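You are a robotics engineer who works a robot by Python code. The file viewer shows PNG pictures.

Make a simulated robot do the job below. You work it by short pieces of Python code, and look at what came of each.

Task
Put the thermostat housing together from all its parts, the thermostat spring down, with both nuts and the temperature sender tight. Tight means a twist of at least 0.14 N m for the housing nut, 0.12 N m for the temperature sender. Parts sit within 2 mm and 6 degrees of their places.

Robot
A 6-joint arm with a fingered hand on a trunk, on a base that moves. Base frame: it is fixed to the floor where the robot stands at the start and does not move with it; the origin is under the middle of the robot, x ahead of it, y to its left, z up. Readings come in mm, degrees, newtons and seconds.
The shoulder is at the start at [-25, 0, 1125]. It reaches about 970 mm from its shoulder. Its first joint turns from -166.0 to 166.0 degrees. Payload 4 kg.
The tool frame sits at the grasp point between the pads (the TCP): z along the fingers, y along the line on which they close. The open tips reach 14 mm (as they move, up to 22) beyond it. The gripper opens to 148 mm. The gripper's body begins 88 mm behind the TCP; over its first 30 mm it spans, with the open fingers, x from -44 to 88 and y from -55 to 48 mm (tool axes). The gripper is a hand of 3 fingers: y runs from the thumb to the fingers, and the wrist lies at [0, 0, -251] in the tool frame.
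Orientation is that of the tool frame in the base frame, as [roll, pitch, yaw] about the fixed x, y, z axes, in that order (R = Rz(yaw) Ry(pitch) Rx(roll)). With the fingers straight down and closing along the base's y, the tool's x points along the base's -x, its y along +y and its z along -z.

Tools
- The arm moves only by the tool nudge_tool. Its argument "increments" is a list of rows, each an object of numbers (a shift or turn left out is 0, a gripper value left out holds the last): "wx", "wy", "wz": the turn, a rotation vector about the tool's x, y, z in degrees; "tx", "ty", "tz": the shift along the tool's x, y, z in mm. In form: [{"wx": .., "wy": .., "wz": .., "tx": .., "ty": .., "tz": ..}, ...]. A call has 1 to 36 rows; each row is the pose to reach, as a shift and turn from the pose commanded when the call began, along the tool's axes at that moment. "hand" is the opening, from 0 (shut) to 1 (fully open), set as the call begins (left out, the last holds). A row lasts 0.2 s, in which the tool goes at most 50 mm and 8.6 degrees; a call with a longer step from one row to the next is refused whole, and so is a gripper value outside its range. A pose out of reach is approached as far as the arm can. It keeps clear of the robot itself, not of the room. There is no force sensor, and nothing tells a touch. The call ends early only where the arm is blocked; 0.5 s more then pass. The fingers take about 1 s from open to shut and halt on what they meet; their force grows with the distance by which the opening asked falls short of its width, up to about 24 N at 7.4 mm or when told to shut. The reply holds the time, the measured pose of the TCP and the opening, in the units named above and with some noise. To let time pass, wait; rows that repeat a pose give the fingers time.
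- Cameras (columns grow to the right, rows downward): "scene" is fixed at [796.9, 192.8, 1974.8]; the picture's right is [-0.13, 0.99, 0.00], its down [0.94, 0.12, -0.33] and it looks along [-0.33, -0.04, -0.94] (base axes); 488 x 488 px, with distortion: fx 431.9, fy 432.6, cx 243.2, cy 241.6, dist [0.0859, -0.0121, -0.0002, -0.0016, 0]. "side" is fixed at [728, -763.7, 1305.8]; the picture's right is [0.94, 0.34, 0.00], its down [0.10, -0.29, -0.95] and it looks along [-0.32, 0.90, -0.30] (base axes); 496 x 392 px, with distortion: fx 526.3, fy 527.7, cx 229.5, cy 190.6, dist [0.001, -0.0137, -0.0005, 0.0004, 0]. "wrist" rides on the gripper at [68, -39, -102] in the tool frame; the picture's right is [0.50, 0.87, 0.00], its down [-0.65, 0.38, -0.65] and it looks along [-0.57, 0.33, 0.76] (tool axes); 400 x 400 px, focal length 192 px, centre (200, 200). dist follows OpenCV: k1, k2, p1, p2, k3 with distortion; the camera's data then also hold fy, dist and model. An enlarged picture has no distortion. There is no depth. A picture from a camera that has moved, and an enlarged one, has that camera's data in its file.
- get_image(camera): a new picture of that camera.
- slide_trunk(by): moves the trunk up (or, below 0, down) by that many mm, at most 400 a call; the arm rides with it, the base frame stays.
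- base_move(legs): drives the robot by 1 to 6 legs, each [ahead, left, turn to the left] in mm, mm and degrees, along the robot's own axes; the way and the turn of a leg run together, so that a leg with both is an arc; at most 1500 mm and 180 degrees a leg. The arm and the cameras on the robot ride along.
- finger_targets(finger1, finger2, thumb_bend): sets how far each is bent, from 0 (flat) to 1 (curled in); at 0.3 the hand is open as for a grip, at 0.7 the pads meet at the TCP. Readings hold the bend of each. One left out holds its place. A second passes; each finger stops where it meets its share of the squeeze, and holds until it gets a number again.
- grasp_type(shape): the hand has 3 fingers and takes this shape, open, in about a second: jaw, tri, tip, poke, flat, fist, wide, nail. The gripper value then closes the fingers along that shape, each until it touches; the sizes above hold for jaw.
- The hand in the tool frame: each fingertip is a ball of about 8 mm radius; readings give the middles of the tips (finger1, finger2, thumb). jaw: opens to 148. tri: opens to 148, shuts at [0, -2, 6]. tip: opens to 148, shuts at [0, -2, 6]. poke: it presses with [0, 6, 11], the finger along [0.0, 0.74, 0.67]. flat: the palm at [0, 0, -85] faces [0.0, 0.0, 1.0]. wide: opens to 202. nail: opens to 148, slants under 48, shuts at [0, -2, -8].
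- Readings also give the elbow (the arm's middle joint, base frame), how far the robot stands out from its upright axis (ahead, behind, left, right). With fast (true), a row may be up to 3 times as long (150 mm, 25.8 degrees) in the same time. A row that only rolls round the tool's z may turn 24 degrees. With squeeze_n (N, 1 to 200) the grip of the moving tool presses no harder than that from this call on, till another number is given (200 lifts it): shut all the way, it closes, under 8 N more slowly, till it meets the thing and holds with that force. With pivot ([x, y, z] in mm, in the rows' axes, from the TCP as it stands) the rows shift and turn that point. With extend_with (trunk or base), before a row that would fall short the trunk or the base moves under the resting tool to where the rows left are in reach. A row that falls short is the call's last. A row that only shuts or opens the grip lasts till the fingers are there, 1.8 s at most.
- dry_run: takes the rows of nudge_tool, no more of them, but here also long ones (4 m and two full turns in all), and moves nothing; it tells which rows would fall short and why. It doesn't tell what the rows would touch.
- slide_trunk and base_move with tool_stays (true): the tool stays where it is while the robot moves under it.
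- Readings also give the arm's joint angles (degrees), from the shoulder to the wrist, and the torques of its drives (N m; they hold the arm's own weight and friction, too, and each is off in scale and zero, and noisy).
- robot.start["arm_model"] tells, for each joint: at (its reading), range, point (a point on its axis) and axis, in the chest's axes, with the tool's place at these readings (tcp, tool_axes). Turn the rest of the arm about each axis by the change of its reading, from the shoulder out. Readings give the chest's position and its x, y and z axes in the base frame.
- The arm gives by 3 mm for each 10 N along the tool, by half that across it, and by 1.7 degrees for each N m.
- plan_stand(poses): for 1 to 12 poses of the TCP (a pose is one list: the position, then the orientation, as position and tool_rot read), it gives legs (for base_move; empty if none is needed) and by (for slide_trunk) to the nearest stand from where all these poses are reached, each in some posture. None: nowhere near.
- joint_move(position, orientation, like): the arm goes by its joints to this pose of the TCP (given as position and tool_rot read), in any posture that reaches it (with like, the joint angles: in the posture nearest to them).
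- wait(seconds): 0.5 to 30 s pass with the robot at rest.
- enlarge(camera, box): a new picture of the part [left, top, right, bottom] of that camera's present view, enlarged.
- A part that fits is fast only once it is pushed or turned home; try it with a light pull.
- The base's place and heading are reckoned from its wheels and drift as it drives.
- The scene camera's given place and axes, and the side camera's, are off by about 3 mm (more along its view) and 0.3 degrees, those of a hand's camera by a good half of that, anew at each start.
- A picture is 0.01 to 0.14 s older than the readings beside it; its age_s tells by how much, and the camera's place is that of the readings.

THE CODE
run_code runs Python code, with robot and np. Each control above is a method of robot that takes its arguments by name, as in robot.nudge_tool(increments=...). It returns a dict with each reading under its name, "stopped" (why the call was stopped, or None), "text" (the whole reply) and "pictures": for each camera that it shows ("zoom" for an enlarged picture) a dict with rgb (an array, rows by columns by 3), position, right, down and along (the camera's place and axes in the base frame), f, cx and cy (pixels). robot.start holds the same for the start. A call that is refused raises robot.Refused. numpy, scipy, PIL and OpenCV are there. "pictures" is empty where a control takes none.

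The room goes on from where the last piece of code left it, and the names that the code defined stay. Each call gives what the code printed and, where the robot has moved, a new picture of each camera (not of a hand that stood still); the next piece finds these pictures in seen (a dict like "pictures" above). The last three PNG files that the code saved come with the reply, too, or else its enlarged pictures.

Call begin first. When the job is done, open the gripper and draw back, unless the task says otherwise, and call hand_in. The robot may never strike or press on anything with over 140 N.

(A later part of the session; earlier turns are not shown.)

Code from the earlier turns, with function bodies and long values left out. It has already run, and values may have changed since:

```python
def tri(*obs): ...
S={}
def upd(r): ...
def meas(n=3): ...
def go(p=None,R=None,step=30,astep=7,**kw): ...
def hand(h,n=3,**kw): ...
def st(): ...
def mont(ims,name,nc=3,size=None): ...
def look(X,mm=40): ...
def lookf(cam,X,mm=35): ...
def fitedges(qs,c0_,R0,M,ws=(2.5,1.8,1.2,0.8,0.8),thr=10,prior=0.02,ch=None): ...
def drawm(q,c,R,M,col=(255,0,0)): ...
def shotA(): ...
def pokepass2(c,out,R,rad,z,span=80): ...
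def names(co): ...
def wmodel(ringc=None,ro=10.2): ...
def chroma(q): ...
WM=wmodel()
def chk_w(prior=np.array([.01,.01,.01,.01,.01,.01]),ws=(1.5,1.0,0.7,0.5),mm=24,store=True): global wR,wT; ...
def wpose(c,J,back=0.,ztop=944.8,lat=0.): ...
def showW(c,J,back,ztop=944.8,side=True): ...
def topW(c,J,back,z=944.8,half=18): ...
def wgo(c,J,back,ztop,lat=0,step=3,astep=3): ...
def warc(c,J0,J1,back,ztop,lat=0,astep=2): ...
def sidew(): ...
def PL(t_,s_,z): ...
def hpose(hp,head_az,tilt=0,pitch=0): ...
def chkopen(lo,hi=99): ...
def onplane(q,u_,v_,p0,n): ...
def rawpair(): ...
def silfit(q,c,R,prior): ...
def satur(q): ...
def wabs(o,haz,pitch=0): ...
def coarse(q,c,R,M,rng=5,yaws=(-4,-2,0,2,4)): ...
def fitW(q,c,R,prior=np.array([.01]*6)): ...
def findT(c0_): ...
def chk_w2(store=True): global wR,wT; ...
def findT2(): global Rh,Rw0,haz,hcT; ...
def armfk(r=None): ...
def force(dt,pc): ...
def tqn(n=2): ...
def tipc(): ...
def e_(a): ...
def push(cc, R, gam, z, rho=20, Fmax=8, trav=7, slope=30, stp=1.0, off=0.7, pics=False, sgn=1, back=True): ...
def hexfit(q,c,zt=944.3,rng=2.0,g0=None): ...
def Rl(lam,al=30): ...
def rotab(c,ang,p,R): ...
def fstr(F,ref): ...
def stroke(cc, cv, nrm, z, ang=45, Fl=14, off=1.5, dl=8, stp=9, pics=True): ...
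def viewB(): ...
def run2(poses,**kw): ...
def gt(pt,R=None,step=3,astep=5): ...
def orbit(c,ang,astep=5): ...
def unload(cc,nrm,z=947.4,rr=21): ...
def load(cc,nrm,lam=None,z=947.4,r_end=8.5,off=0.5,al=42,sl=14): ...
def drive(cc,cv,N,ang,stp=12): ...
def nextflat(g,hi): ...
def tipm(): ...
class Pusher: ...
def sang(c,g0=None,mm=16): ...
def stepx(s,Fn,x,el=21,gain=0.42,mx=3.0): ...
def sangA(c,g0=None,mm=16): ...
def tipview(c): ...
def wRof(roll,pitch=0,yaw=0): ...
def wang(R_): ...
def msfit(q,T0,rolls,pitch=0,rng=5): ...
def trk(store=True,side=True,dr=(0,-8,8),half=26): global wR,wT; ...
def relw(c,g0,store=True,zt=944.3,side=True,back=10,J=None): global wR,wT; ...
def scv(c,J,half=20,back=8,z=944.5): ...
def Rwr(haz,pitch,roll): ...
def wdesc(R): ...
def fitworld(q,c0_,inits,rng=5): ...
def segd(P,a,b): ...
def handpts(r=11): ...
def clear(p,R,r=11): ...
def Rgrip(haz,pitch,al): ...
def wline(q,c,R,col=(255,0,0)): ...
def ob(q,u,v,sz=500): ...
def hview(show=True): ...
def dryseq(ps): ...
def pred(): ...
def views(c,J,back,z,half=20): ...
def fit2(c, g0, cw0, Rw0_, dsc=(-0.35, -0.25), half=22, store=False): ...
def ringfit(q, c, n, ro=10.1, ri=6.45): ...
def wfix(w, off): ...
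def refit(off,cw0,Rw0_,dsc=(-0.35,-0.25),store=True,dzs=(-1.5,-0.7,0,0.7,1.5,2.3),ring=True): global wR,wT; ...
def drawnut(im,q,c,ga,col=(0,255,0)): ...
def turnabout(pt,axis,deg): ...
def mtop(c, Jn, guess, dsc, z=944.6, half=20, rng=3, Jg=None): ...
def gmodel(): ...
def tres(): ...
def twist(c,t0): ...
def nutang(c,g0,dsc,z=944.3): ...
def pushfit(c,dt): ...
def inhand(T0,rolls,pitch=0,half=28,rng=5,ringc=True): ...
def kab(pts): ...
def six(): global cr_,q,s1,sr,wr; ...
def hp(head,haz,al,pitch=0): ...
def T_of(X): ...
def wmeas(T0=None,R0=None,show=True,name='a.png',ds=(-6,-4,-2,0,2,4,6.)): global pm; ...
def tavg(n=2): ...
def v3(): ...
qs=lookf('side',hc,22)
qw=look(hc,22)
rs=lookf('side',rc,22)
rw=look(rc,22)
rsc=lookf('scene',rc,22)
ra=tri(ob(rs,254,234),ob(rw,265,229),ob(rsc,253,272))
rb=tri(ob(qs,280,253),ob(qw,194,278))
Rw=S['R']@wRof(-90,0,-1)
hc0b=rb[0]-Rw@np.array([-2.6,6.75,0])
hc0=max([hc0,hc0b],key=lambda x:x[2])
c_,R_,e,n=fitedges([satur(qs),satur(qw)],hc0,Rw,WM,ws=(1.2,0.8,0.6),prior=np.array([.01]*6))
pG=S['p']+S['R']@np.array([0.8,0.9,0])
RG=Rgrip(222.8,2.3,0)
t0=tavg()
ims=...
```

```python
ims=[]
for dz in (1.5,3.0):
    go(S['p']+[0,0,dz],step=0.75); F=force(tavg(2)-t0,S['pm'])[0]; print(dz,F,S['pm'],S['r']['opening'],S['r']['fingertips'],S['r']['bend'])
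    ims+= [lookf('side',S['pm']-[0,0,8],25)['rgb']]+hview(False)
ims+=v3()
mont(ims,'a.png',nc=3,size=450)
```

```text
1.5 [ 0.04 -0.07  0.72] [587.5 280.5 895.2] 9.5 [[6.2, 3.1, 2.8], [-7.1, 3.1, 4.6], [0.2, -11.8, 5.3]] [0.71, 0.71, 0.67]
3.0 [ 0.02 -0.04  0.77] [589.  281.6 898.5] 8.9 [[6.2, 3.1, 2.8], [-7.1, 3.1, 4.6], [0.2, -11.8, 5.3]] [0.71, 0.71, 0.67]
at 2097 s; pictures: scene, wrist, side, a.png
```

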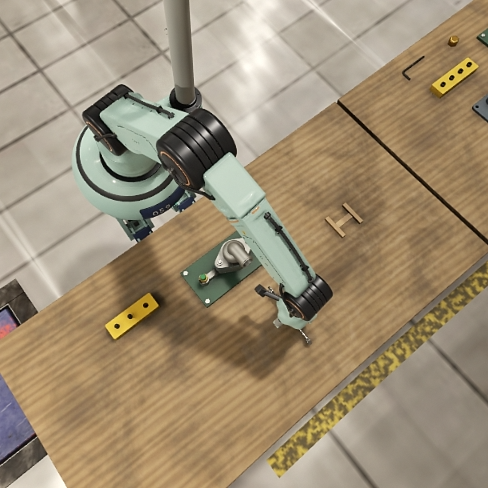

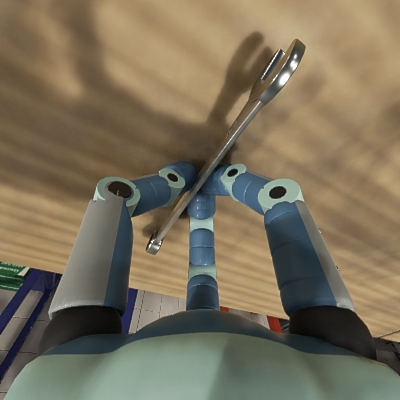

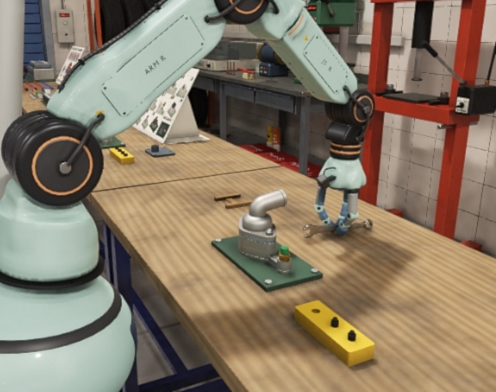

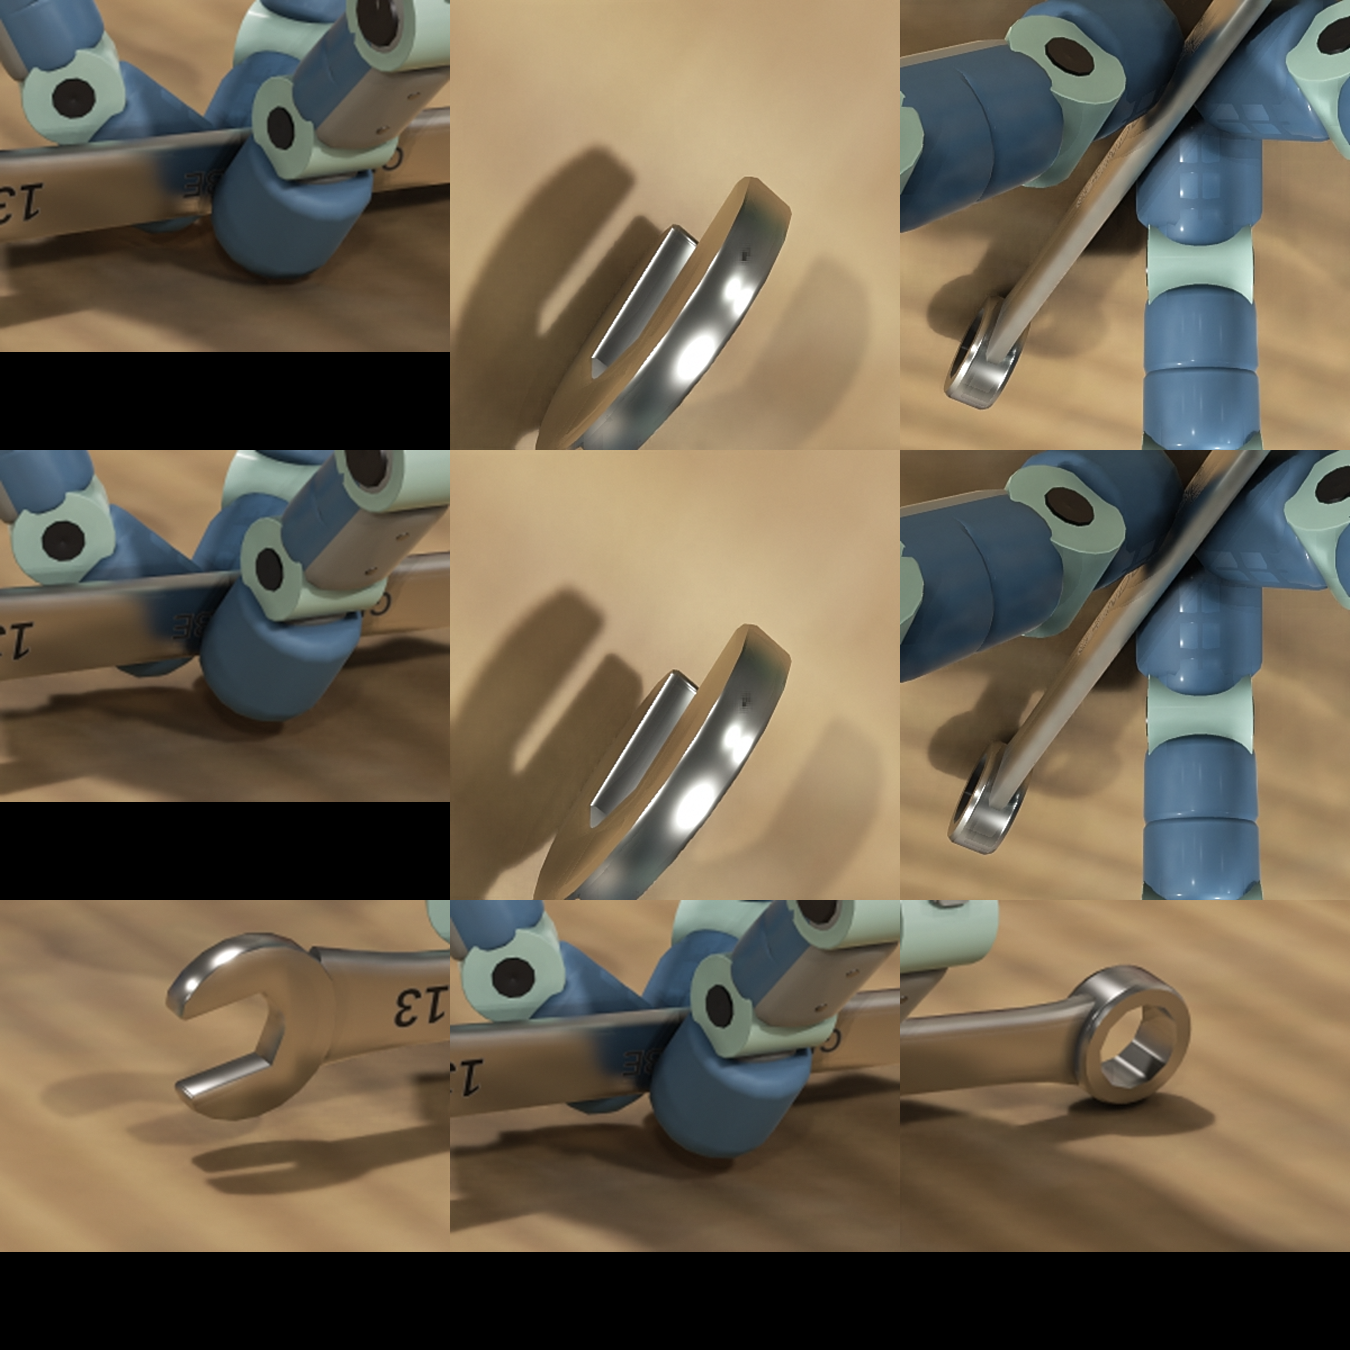

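```python
ims=[]
for i in range(4):
    upd(robot.wait(seconds=2)); print(S['r']['time_s'],S['r']['opening'],S['r']['fingertips'],S['r']['bend'])
    if i in (0,3): ims+= [lookf('side',S['pm']-[0,0,8],25)['rgb']]+hview(False)
mont(ims,'a.png',nc=3,size=450)
```

```text
2098.7 9.8 [[6.2, 3.1, 2.8], [-7.1, 3.1, 4.6], [0.4, -13.3, 4.9]] [0.71, 0.71, 0.66]
2100.7 9.8 [[6.2, 3.1, 2.8], [-7.1, 3.1, 4.6], [0.4, -13.3, 4.9]] [0.71, 0.71, 0.66]
2102.7 9.8 [[6.2, 3.1, 2.8], [-7.1, 3.1, 4.6], [0.4, -13.3, 4.9]] [0.71, 0.71, 0.66]
2104.7 10.8 [[6.2, 3.1, 2.8], [-6.6, 2.8, 4.2], [0.6, -12.1, 4.9]] [0.71, 0.71, 0.66]
at 2105 s; pictures: scene, wrist, side, a.png
```

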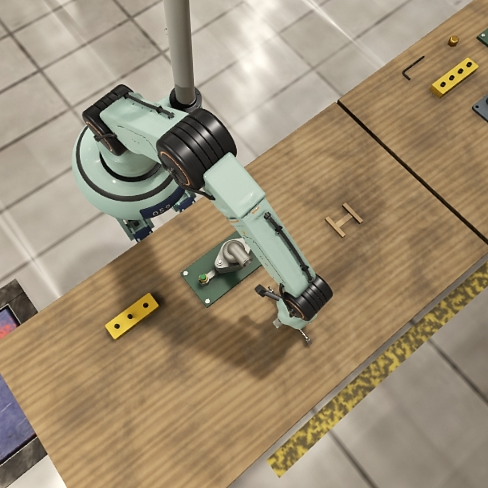

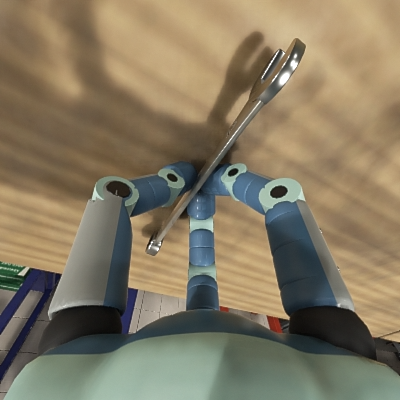

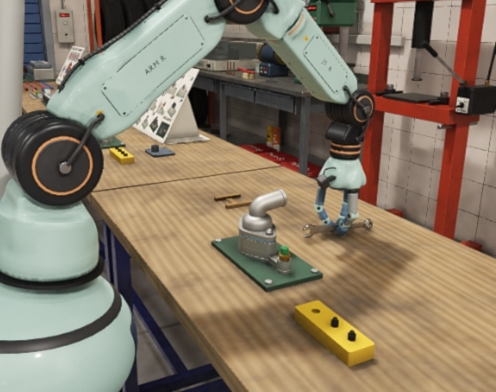

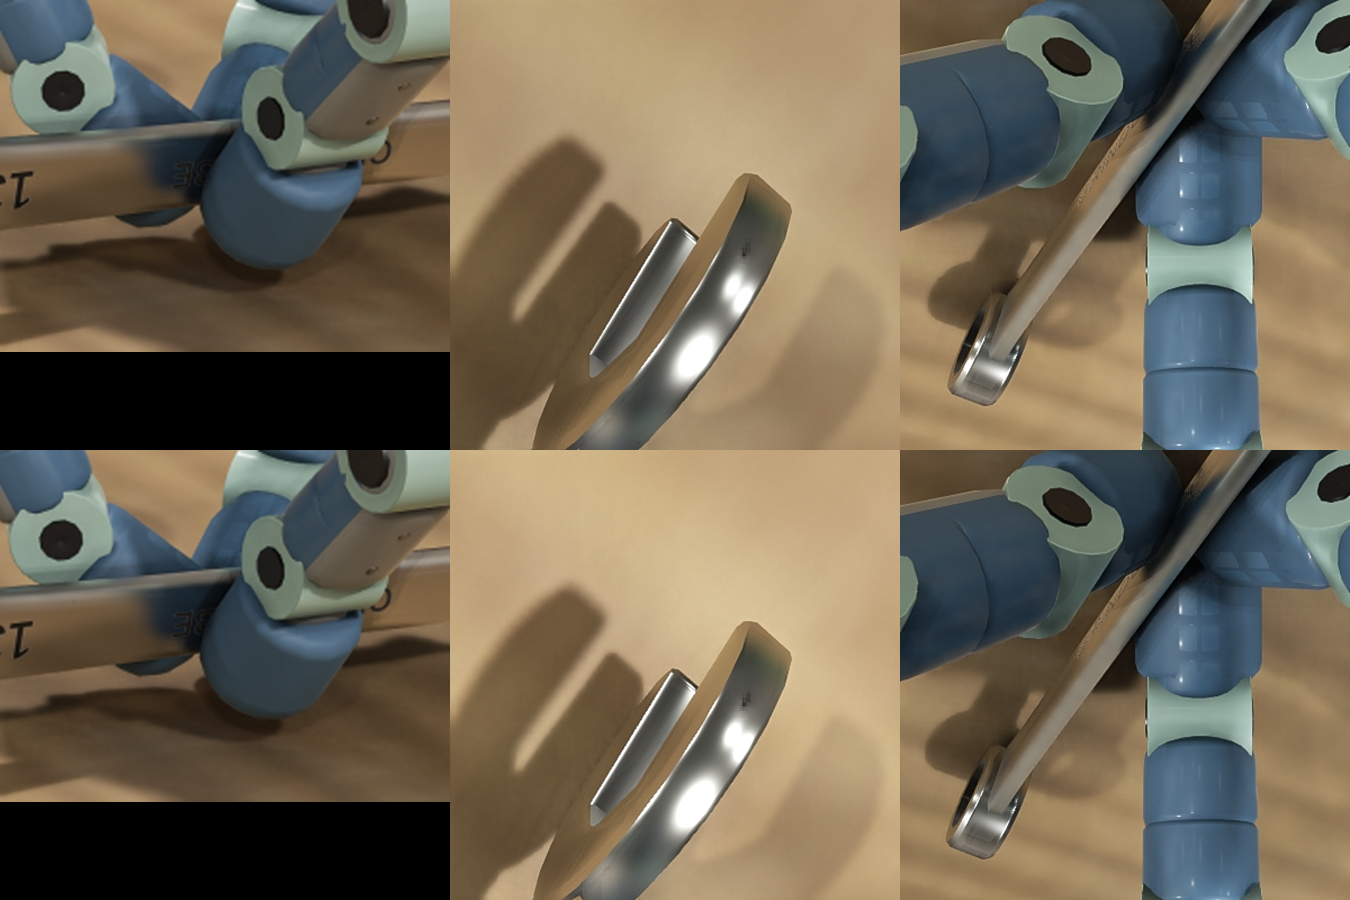

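```python
go(S['p']-[0,0,3.3],step=1); print(force(tavg()-t0,S['pm'])[0],S['pm'],S['p'])
hand(14/148,n=4); print(force(tavg(1)-t0,S['pm'])[0]); st()
ims=[lookf('side',S['pm']-[0,0,8],25)['rgb']]+hview(False)
go(S['p']+S['R']@np.array([0,1.6,0]),step=0.8); print(force(tavg(2)-t0,S['pm'])[0]); st()
ims+=[lookf('side',S['pm']-[0,0,8],25)['rgb']]+hview(False)
ims+=v3()
mont(ims,'a.png',nc=3,size=450)
```

```text
[0.06 0.   0.74] [587.4 280.1 895.1] [585.8  282.07 896.73]
[-0.01  0.18  0.69]
pos [587.4 280.1 895.1] err [ 1.6  -1.97 -1.63] rerr [0.08 0.21 0.19] phi 133.0 open 14.8 tips [[7.7, 3.9, 2.9], [-8.3, 3.7, 4.5], [0.3, -15.6, 4.1]] q [-7.2, 39.3, 0.0, 85.9, -0.5, 49.5, -81.1]
[-0.05  0.01  0.92]
pos [587.  282.  895.9] err [ 2.29 -1.24 -0.83] rerr [0.08 0.21 0.19] phi 133.0 open 13.6 tips [[7.7, 3.9, 2.9], [-8.3, 3.7, 4.5], [-0.3, -13.9, 4.1]] q [-7.4, 39.3, 0.0, 85.8, -0.6, 49.6, -80.9]
at 2110 s; pictures: scene, wrist, side, a.png
```

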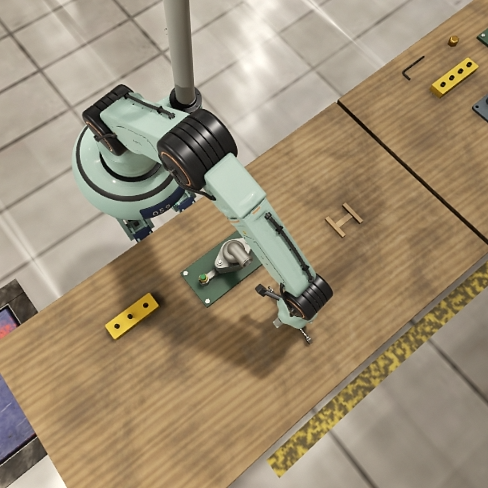

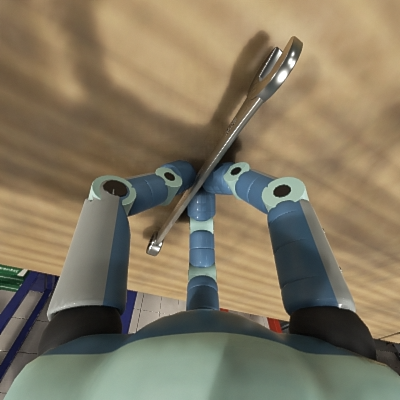

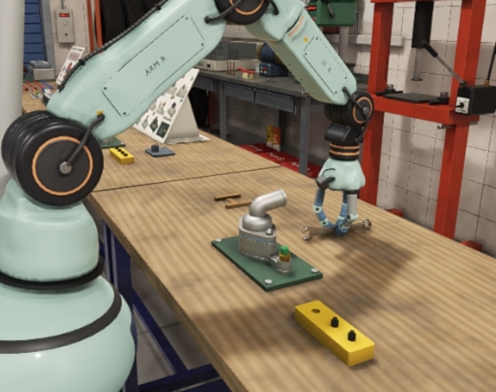

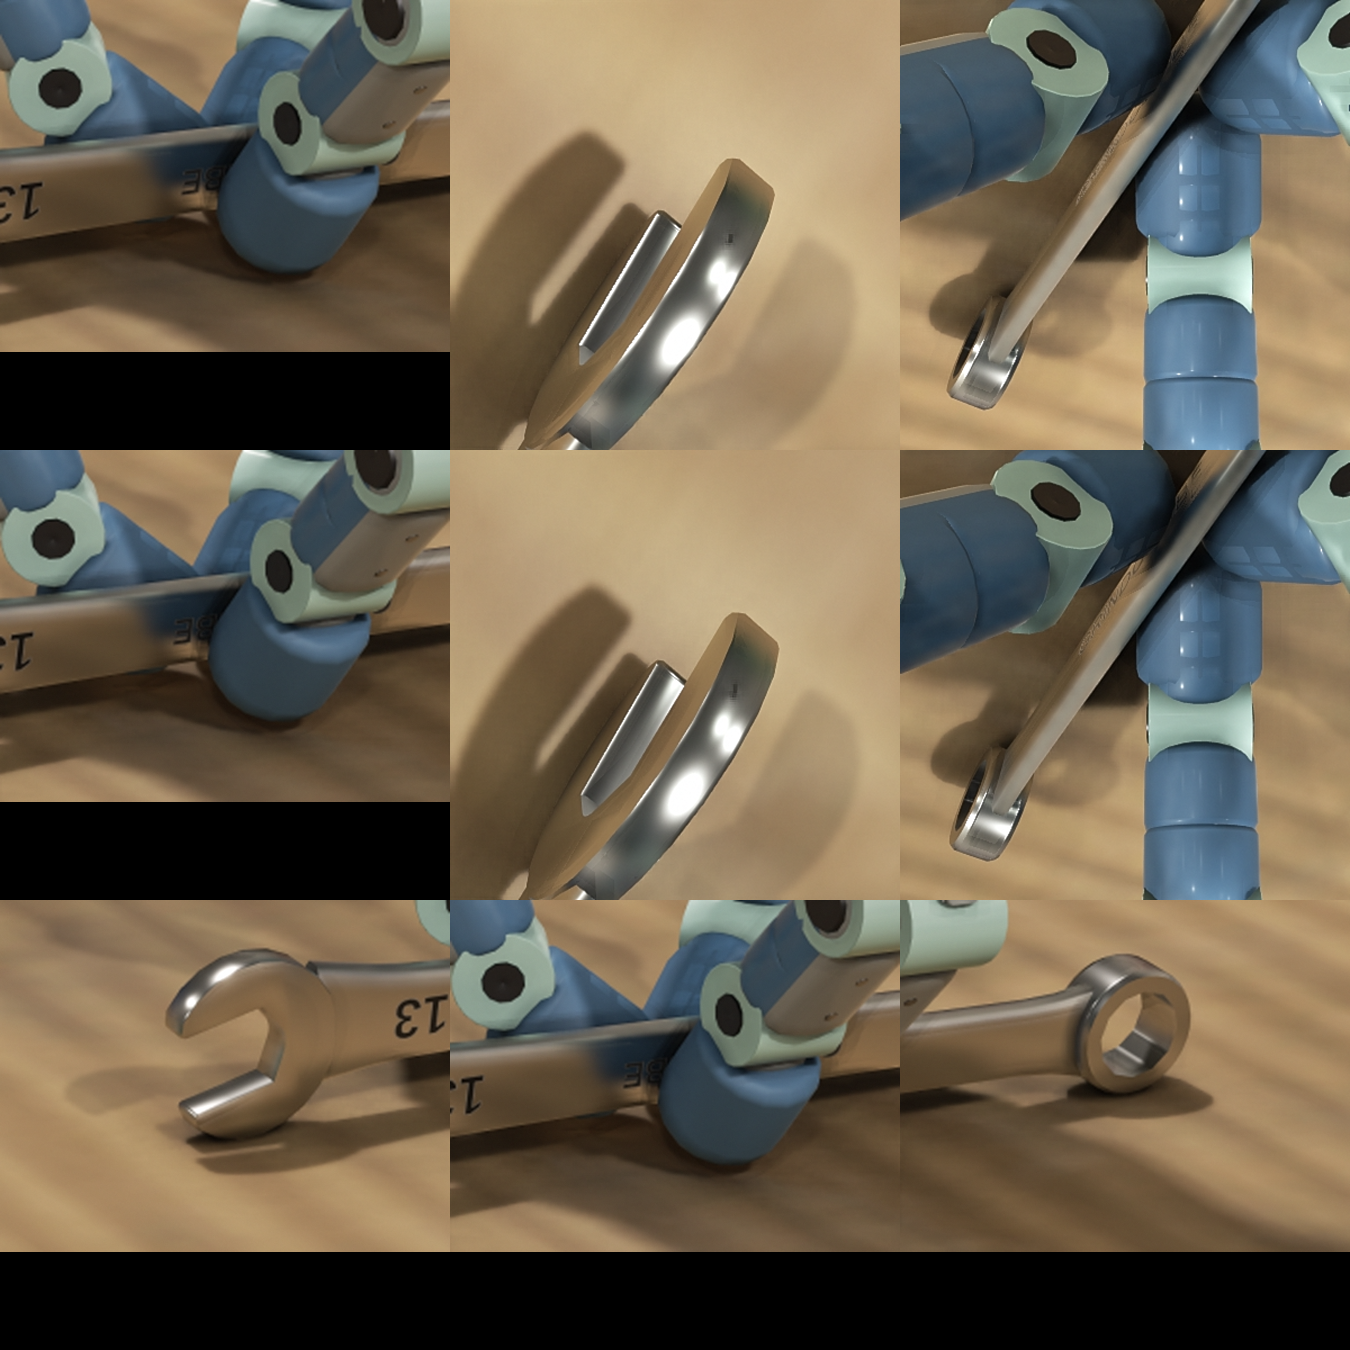

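```python
go(S['p']+S['R']@np.array([0,1.5,0]),step=0.75); print(force(tavg(1)-t0,S['pm'])[0]); st()
ims=[lookf('side',S['pm']-[0,0,8],25)['rgb']]+hview(False)
hand(18/148,n=4); print(force(tavg(1)-t0,S['pm'])[0]); st()
ims+=[lookf('side',S['pm']-[0,0,8],25)['rgb']]+hview(False)
ims+=v3()
mont(ims,'a.png',nc=3,size=450)
```

```text
[ 0.05 -0.04  0.78]
pos [585.4 282.3 896.2] err [ 1.71 -2.05 -0.53] rerr [0.08 0.21 0.19] phi 133.0 open 13.6 tips [[7.7, 3.9, 2.9], [-8.3, 3.7, 4.5], [-0.3, -13.9, 4.1]] q [-7.5, 39.4, 0.0, 85.6, -0.6, 49.7, -80.8]
[-0.13  0.1   0.16]
pos [585.4 282.3 896.4] err [ 1.71 -2.05 -0.33] rerr [0.08 0.21 0.19] phi 133.0 open 16.3 tips [[10.4, 4.9, 2.9], [-9.7, 5.3, 4.3], [0.7, -14.9, 5.3]] q [-7.5, 39.4, 0.0, 85.6, -0.6, 49.7, -80.8]
at 2113 s; pictures: scene, wrist, side, a.png
```

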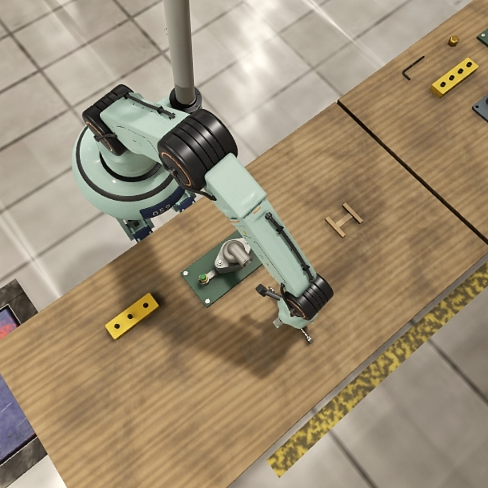

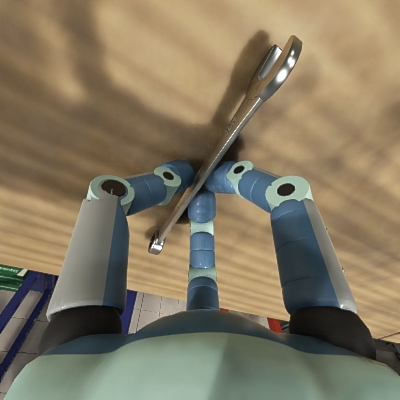

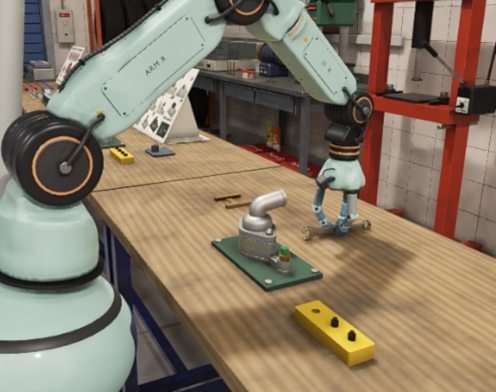

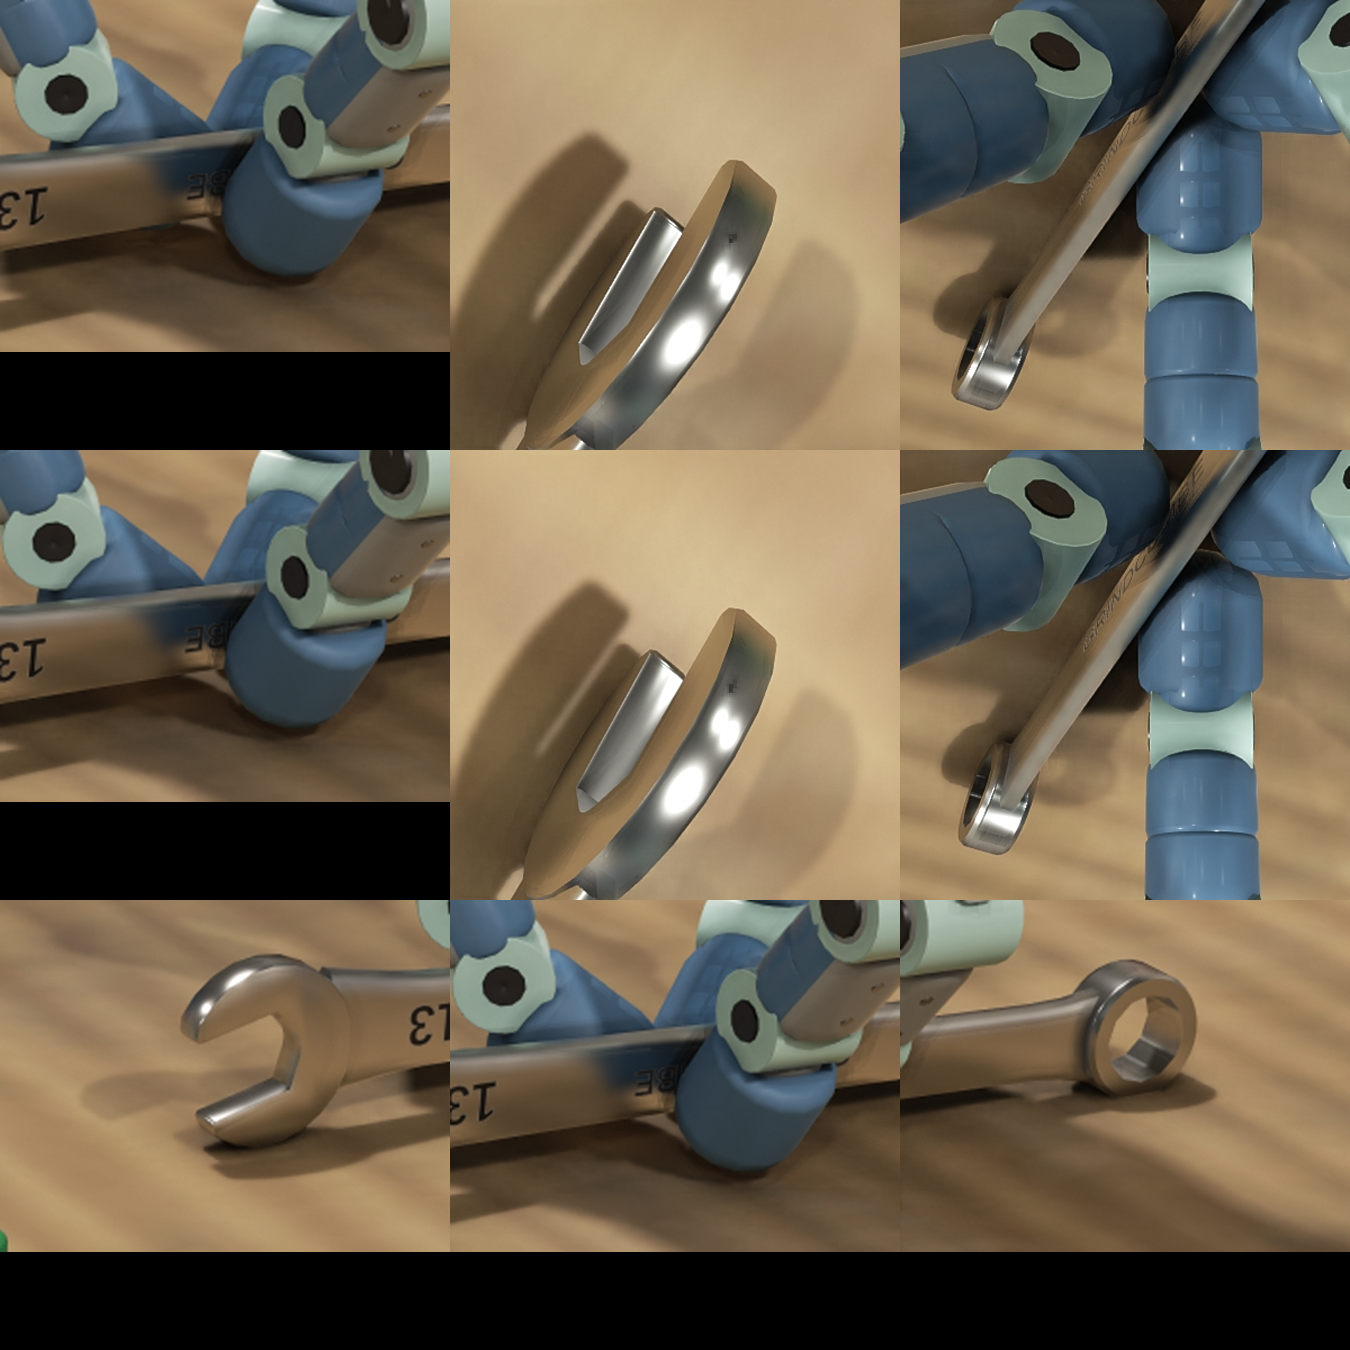

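```python
pLow=S['p'].copy()
go(S['p']+[0,0,1.2],step=1.2); hand(23/148,n=3); st()
ims=[lookf('side',S['pm']-[0,0,8],25)['rgb']]+hview(False)
go(S['p']+[0,0,8],step=2); go(S['p']+[0,0,26],step=7)
upd(robot.grasp_type(shape='jaw')); st()
hand(40/148,n=3); hand(17/148,n=4); st()
ims+=[lookf('side',S['pm']-[0,0,25],90)['rgb'],robot.get_image(camera='wrist')['pictures']['wrist']['rgb']]
mont(ims,'a.png',nc=3,size=450)
```

```text
pos [586.3 282.4 897.1] err [ 2.61 -1.95 -0.83] rerr [0.08 0.21 0.19] phi 133.0 open 23.2 tips [[16.1, 9.5, 5.3], [-15.6, 8.9, 5.3], [0.0, -18.9, 5.9]] q [-7.5, 39.3, 0.0, 85.6, -0.6, 49.8, -80.8]
pos [586.4 282.6 931.5] err [ 2.71 -1.75 -0.43] rerr [0.08 0.21 0.19] phi 133.0 open 135.1 tips [[68.7, 39.9, 5.6], [-67.9, 39.1, 6.5], [0.3, -79.5, 6.5]] q [-7.6, 36.1, 0.0, 85.3, -0.6, 53.3, -80.8]
pos [586.4 282.6 931.4] err [ 2.71 -1.75 -0.53] rerr [0.08 0.21 0.19] phi 133.0 open 17.3 tips [[14.0, 7.4, 6.6], [-14.4, 7.9, 5.7], [-0.2, -17.8, 5.9]] q [-7.6, 36.1, 0.0, 85.3, -0.6, 53.3, -80.8]
at 2123 s; pictures: scene, wrist, side, a.png
```

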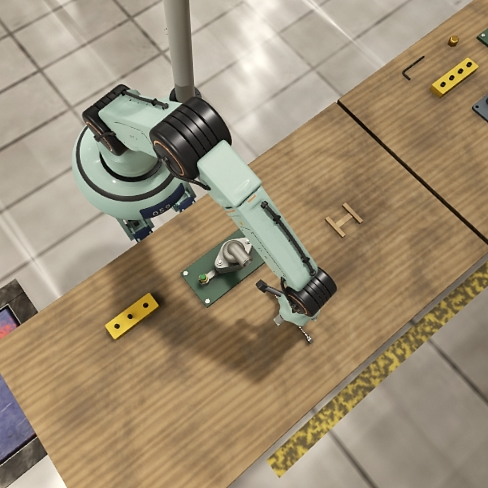

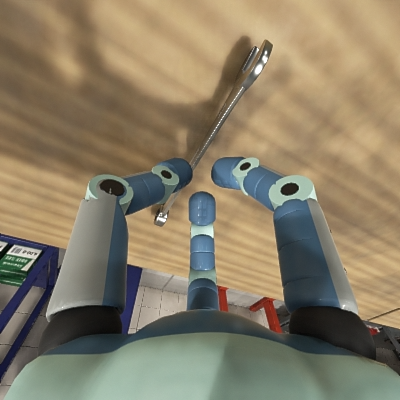

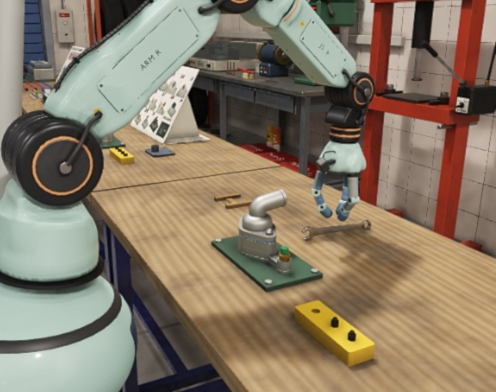

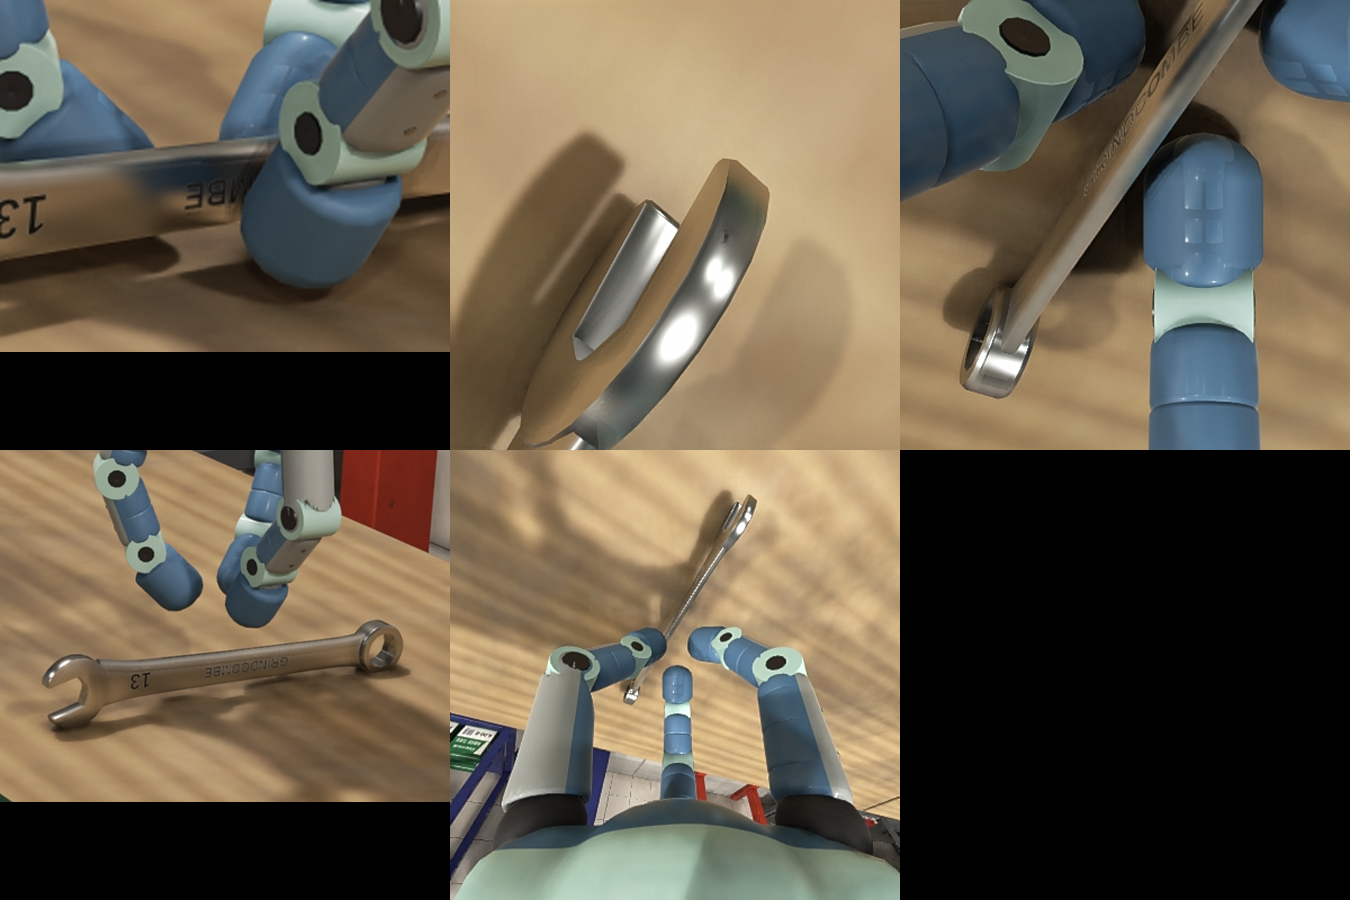

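```python
go(pLow+[0,0,14],step=6); ims=hview(False)
go(pLow+[0,0,6],step=2); t0=tavg(1); go(pLow+[0,0,1.2],step=1.2); print(force(tavg(2)-t0,S['pm'])[0]); st()
pm,_=meas(2); print(pm)
hc=pm+S['R']@np.array([75,-5,7.]); rc=pm+S['R']@np.array([-74,-9,7.2])
qs=lookf('side',hc,22); qw=look(hc,22); rs=lookf('side',rc,22); rw=look(rc,22); rsc=lookf('scene',rc,22)
mont([qs,qw,hview(False)[1],rs,rw,rsc],'a.png',nc=3,size=500)
```

```text
[-0.    0.13 -0.56]
pos [587.1 284.5 897.8] err [ 3.41  0.15 -0.13] rerr [0.08 0.21 0.19] phi 133.0 open 17.2 tips [[14.0, 7.4, 6.6], [-14.4, 7.9, 5.7], [-0.2, -17.8, 5.9]] q [-7.4, 39.3, 0.0, 85.5, -0.6, 49.8, -80.9]
[587.1 284.5 897.8]
at 2129 s; pictures: scene, wrist, side, a.png
```

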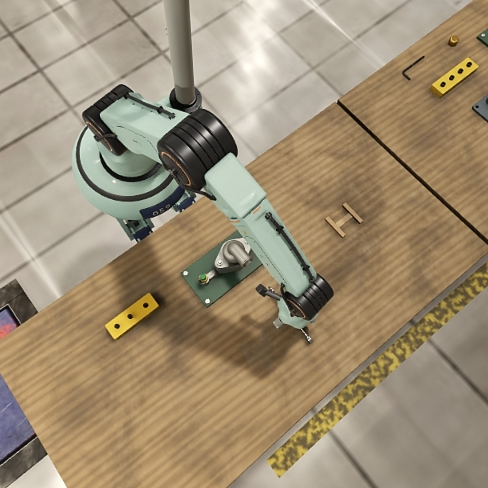

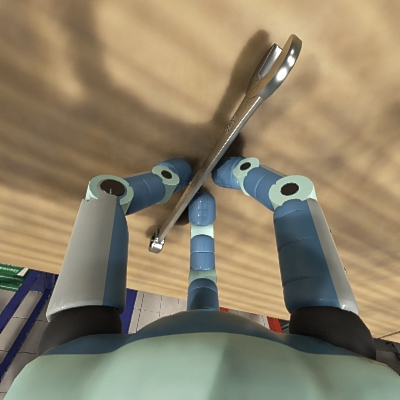

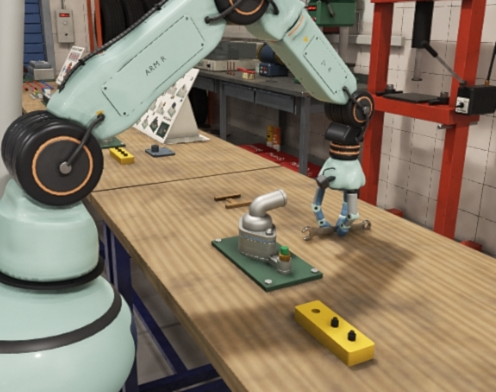

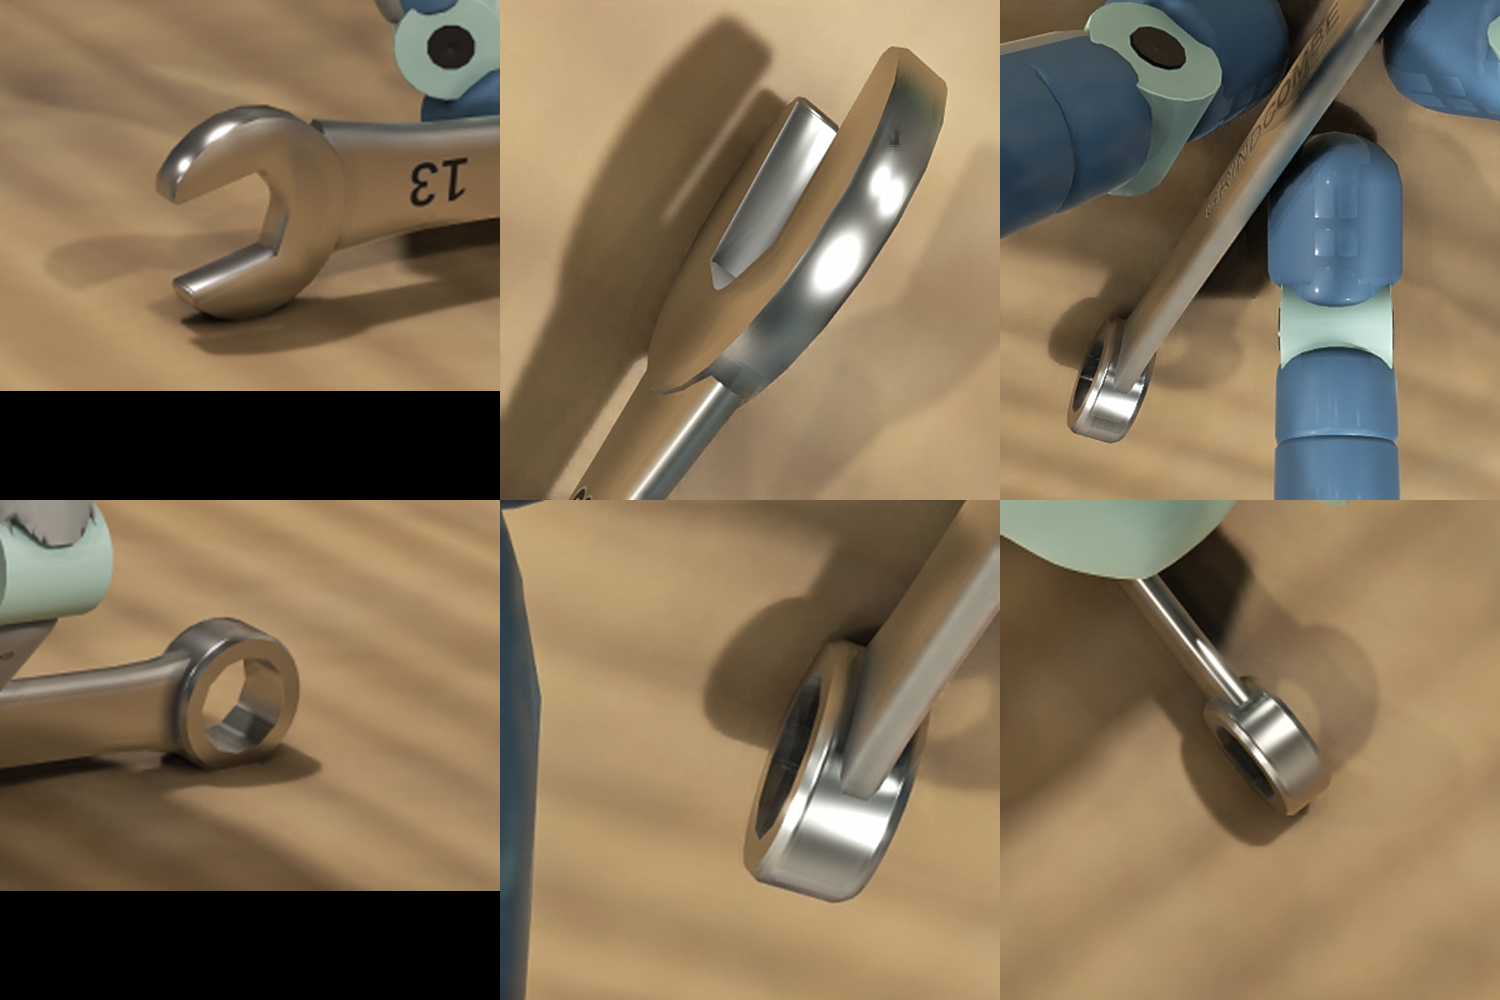

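```python
ra=tri(ob(rs,242,207),ob(rw,289,257),ob(rsc,247,264)); print(ra,T_of(ra[0]))
rb=tri(ob(qs,277,252),ob(qw,211,262)); print(rb,T_of(rb[0]))
Rw=S['R']@wRof(-90,0,0); hc0=rb[0]-Rw@np.array([-2.6,6.75,0]); print(T_of(hc0))
print('handle mid',(T_of(hc0)+[0,2.8,0]+T_of(ra[0])+[0,4.3,0])/2)
```

```text
(array([646.29, 328.41, 886.45]), [0.58, 0.85, 0.4]) [-73.66  -8.     8.4 ]
(array([539.55, 230.11, 886.58]), [0.17, 0.17]) [71.34 -7.6  14.1 ]
[75.59 -7.6   8.25]
handle mid [ 0.96 -4.25  8.32]
at 2129 s; pictures: none, as the robot has not moved
```

```python
t0=tavg(1); go(S['p']-[0,0,1.9]+S['R']@np.array([0,0.3,0]),step=0.7); F=force(tavg(2)-t0,S['pm'])[0]; print(F); st()
ims=[lookf('side',S['pm']-[0,0,8],25)['rgb']]+hview(False)
if F[2]>-1.2:
    hand(0,n=1,squeeze_n=6.5); print(force(tavg(2)-t0,S['pm'])[0]); st(); print(S['r']['bend'])
    ims+=[lookf('side',S['pm']-[0,0,8],25)['rgb']]+hview(False)+v3()
mont(ims,'a.png',nc=3,size=450)
```

```text
[ 0.14  0.17 -0.12]
pos [584.5 283.2 895.8] err [ 1.01 -1.37 -0.23] rerr [0.08 0.21 0.19] phi 133.0 open 17.6 tips [[14.0, 7.4, 6.6], [-14.4, 7.9, 5.7], [-0.2, -17.8, 5.9]] q [-7.5, 39.4, 0.0, 85.8, -0.6, 49.5, -80.8]
[0.13 0.22 0.35]
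pos [584.6 283.6 895.4] err [ 1.11 -0.97 -0.63] rerr [0.08 0.21 0.19] phi 133.0 open 6.0 tips [[6.5, 4.4, 5.0], [-5.6, 4.5, 4.6], [-0.4, -11.8, 4.9]] q [-7.5, 39.5, 0.0, 85.7, -0.6, 49.5, -80.7]
[0.7, 0.71, 0.67]
at 2133 s; pictures: scene, wrist, side, a.png
```

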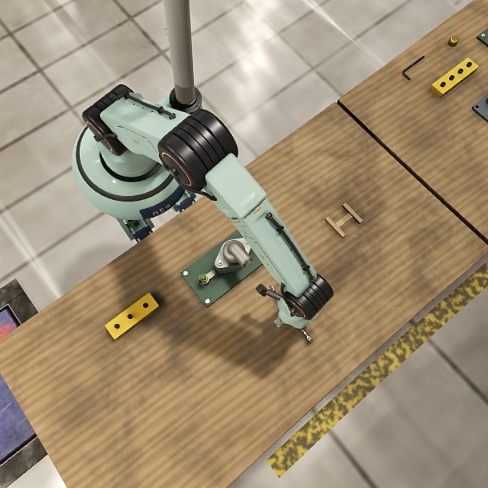

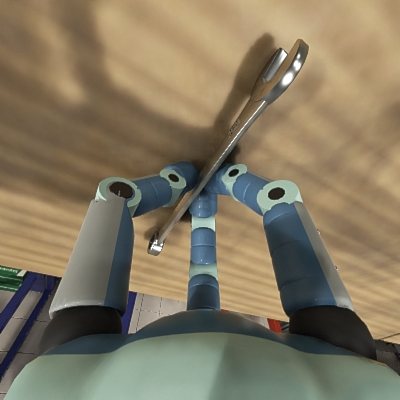

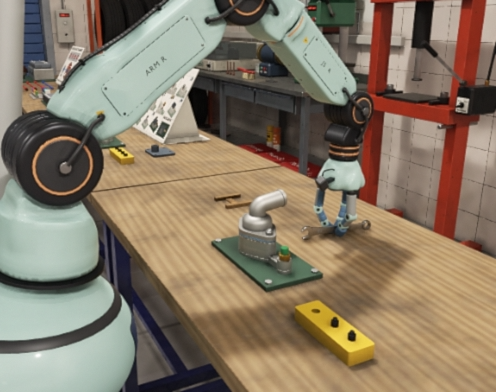

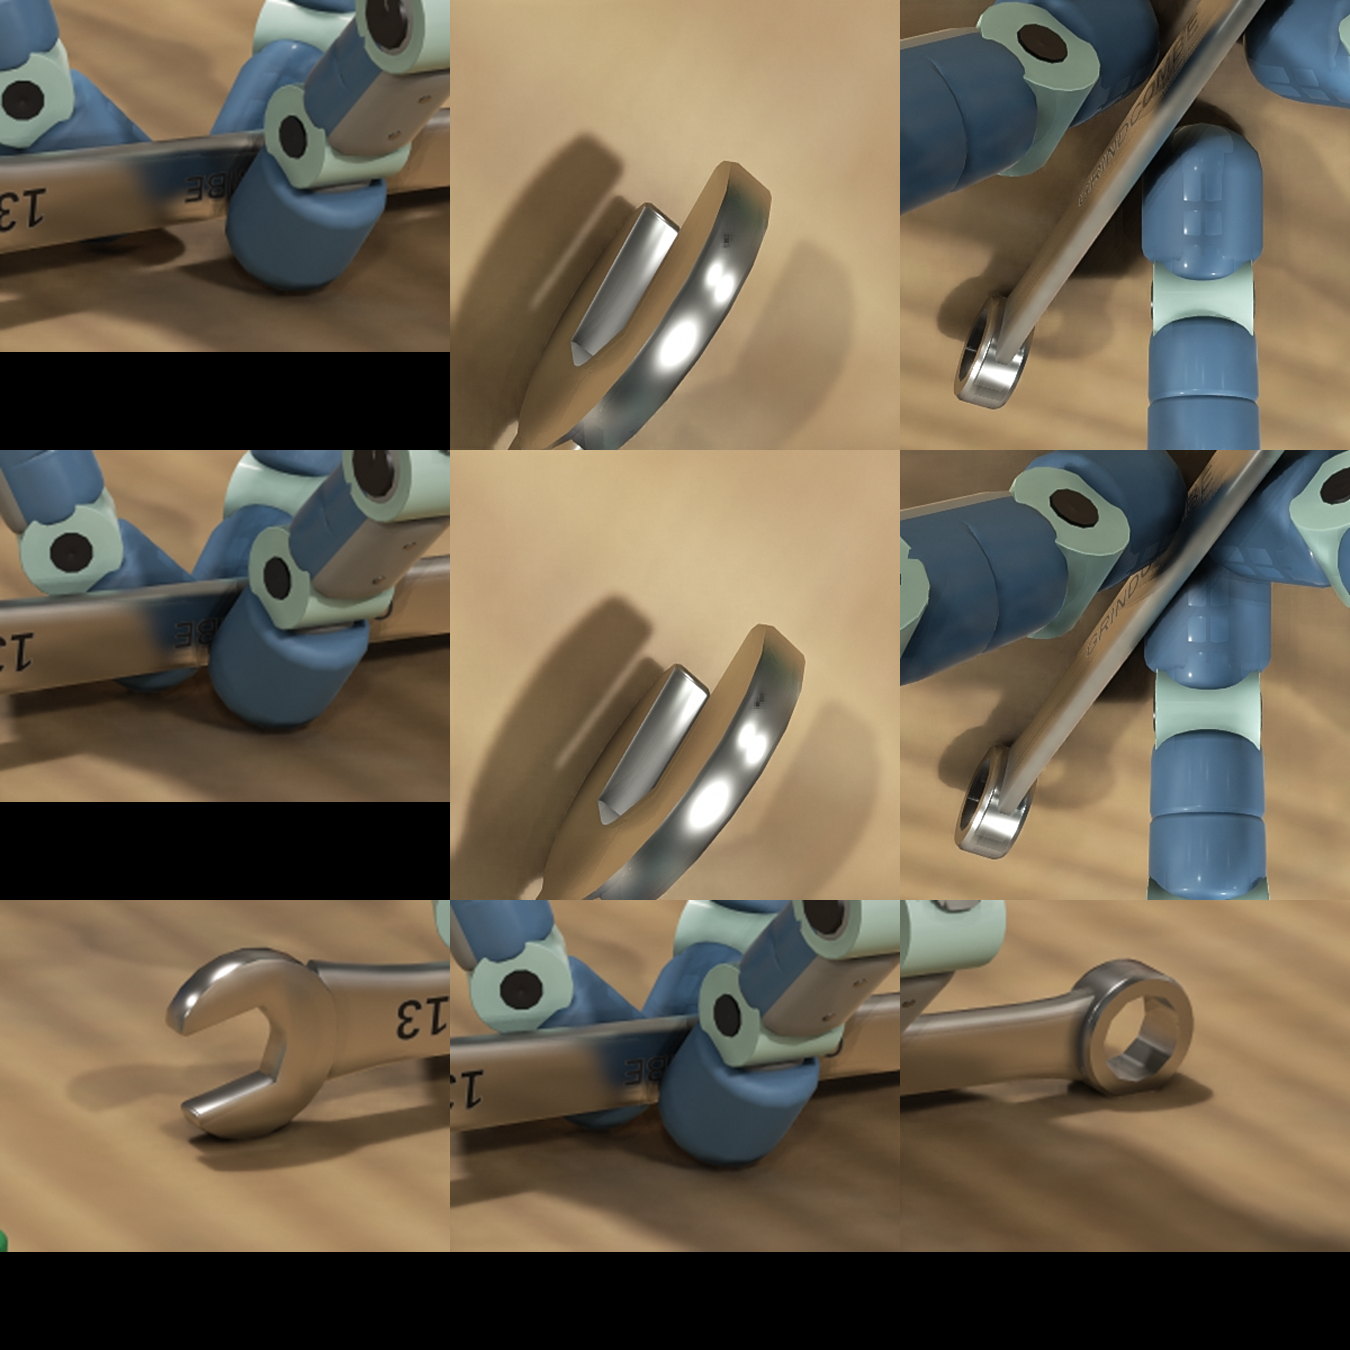

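```python
ims=[]
go(S['p']+[0,0,4],step=1); upd(robot.wait(seconds=1)); ims+=[lookf('side',S['pm']-[0,0,8],25)['rgb']]+hview()
go(S['p']+[0,0,6],step=1.5); upd(robot.wait(seconds=3)); ims+=[lookf('side',S['pm']-[0,0,8],25)['rgb']]+hview()
ims+=v3()
mont(ims,'a.png',nc=3,size=450)
```

```text
t 2135 5.4 [[6.5, 4.4, 5.0], [-5.6, 4.5, 4.6], [0.9, -11.2, 5.2]]
t 2139 5.4 [[6.5, 4.4, 5.0], [-5.6, 4.4, 6.4], [0.0, -11.2, 4.9]]
at 2139 s; pictures: scene, wrist, side, a.png
```

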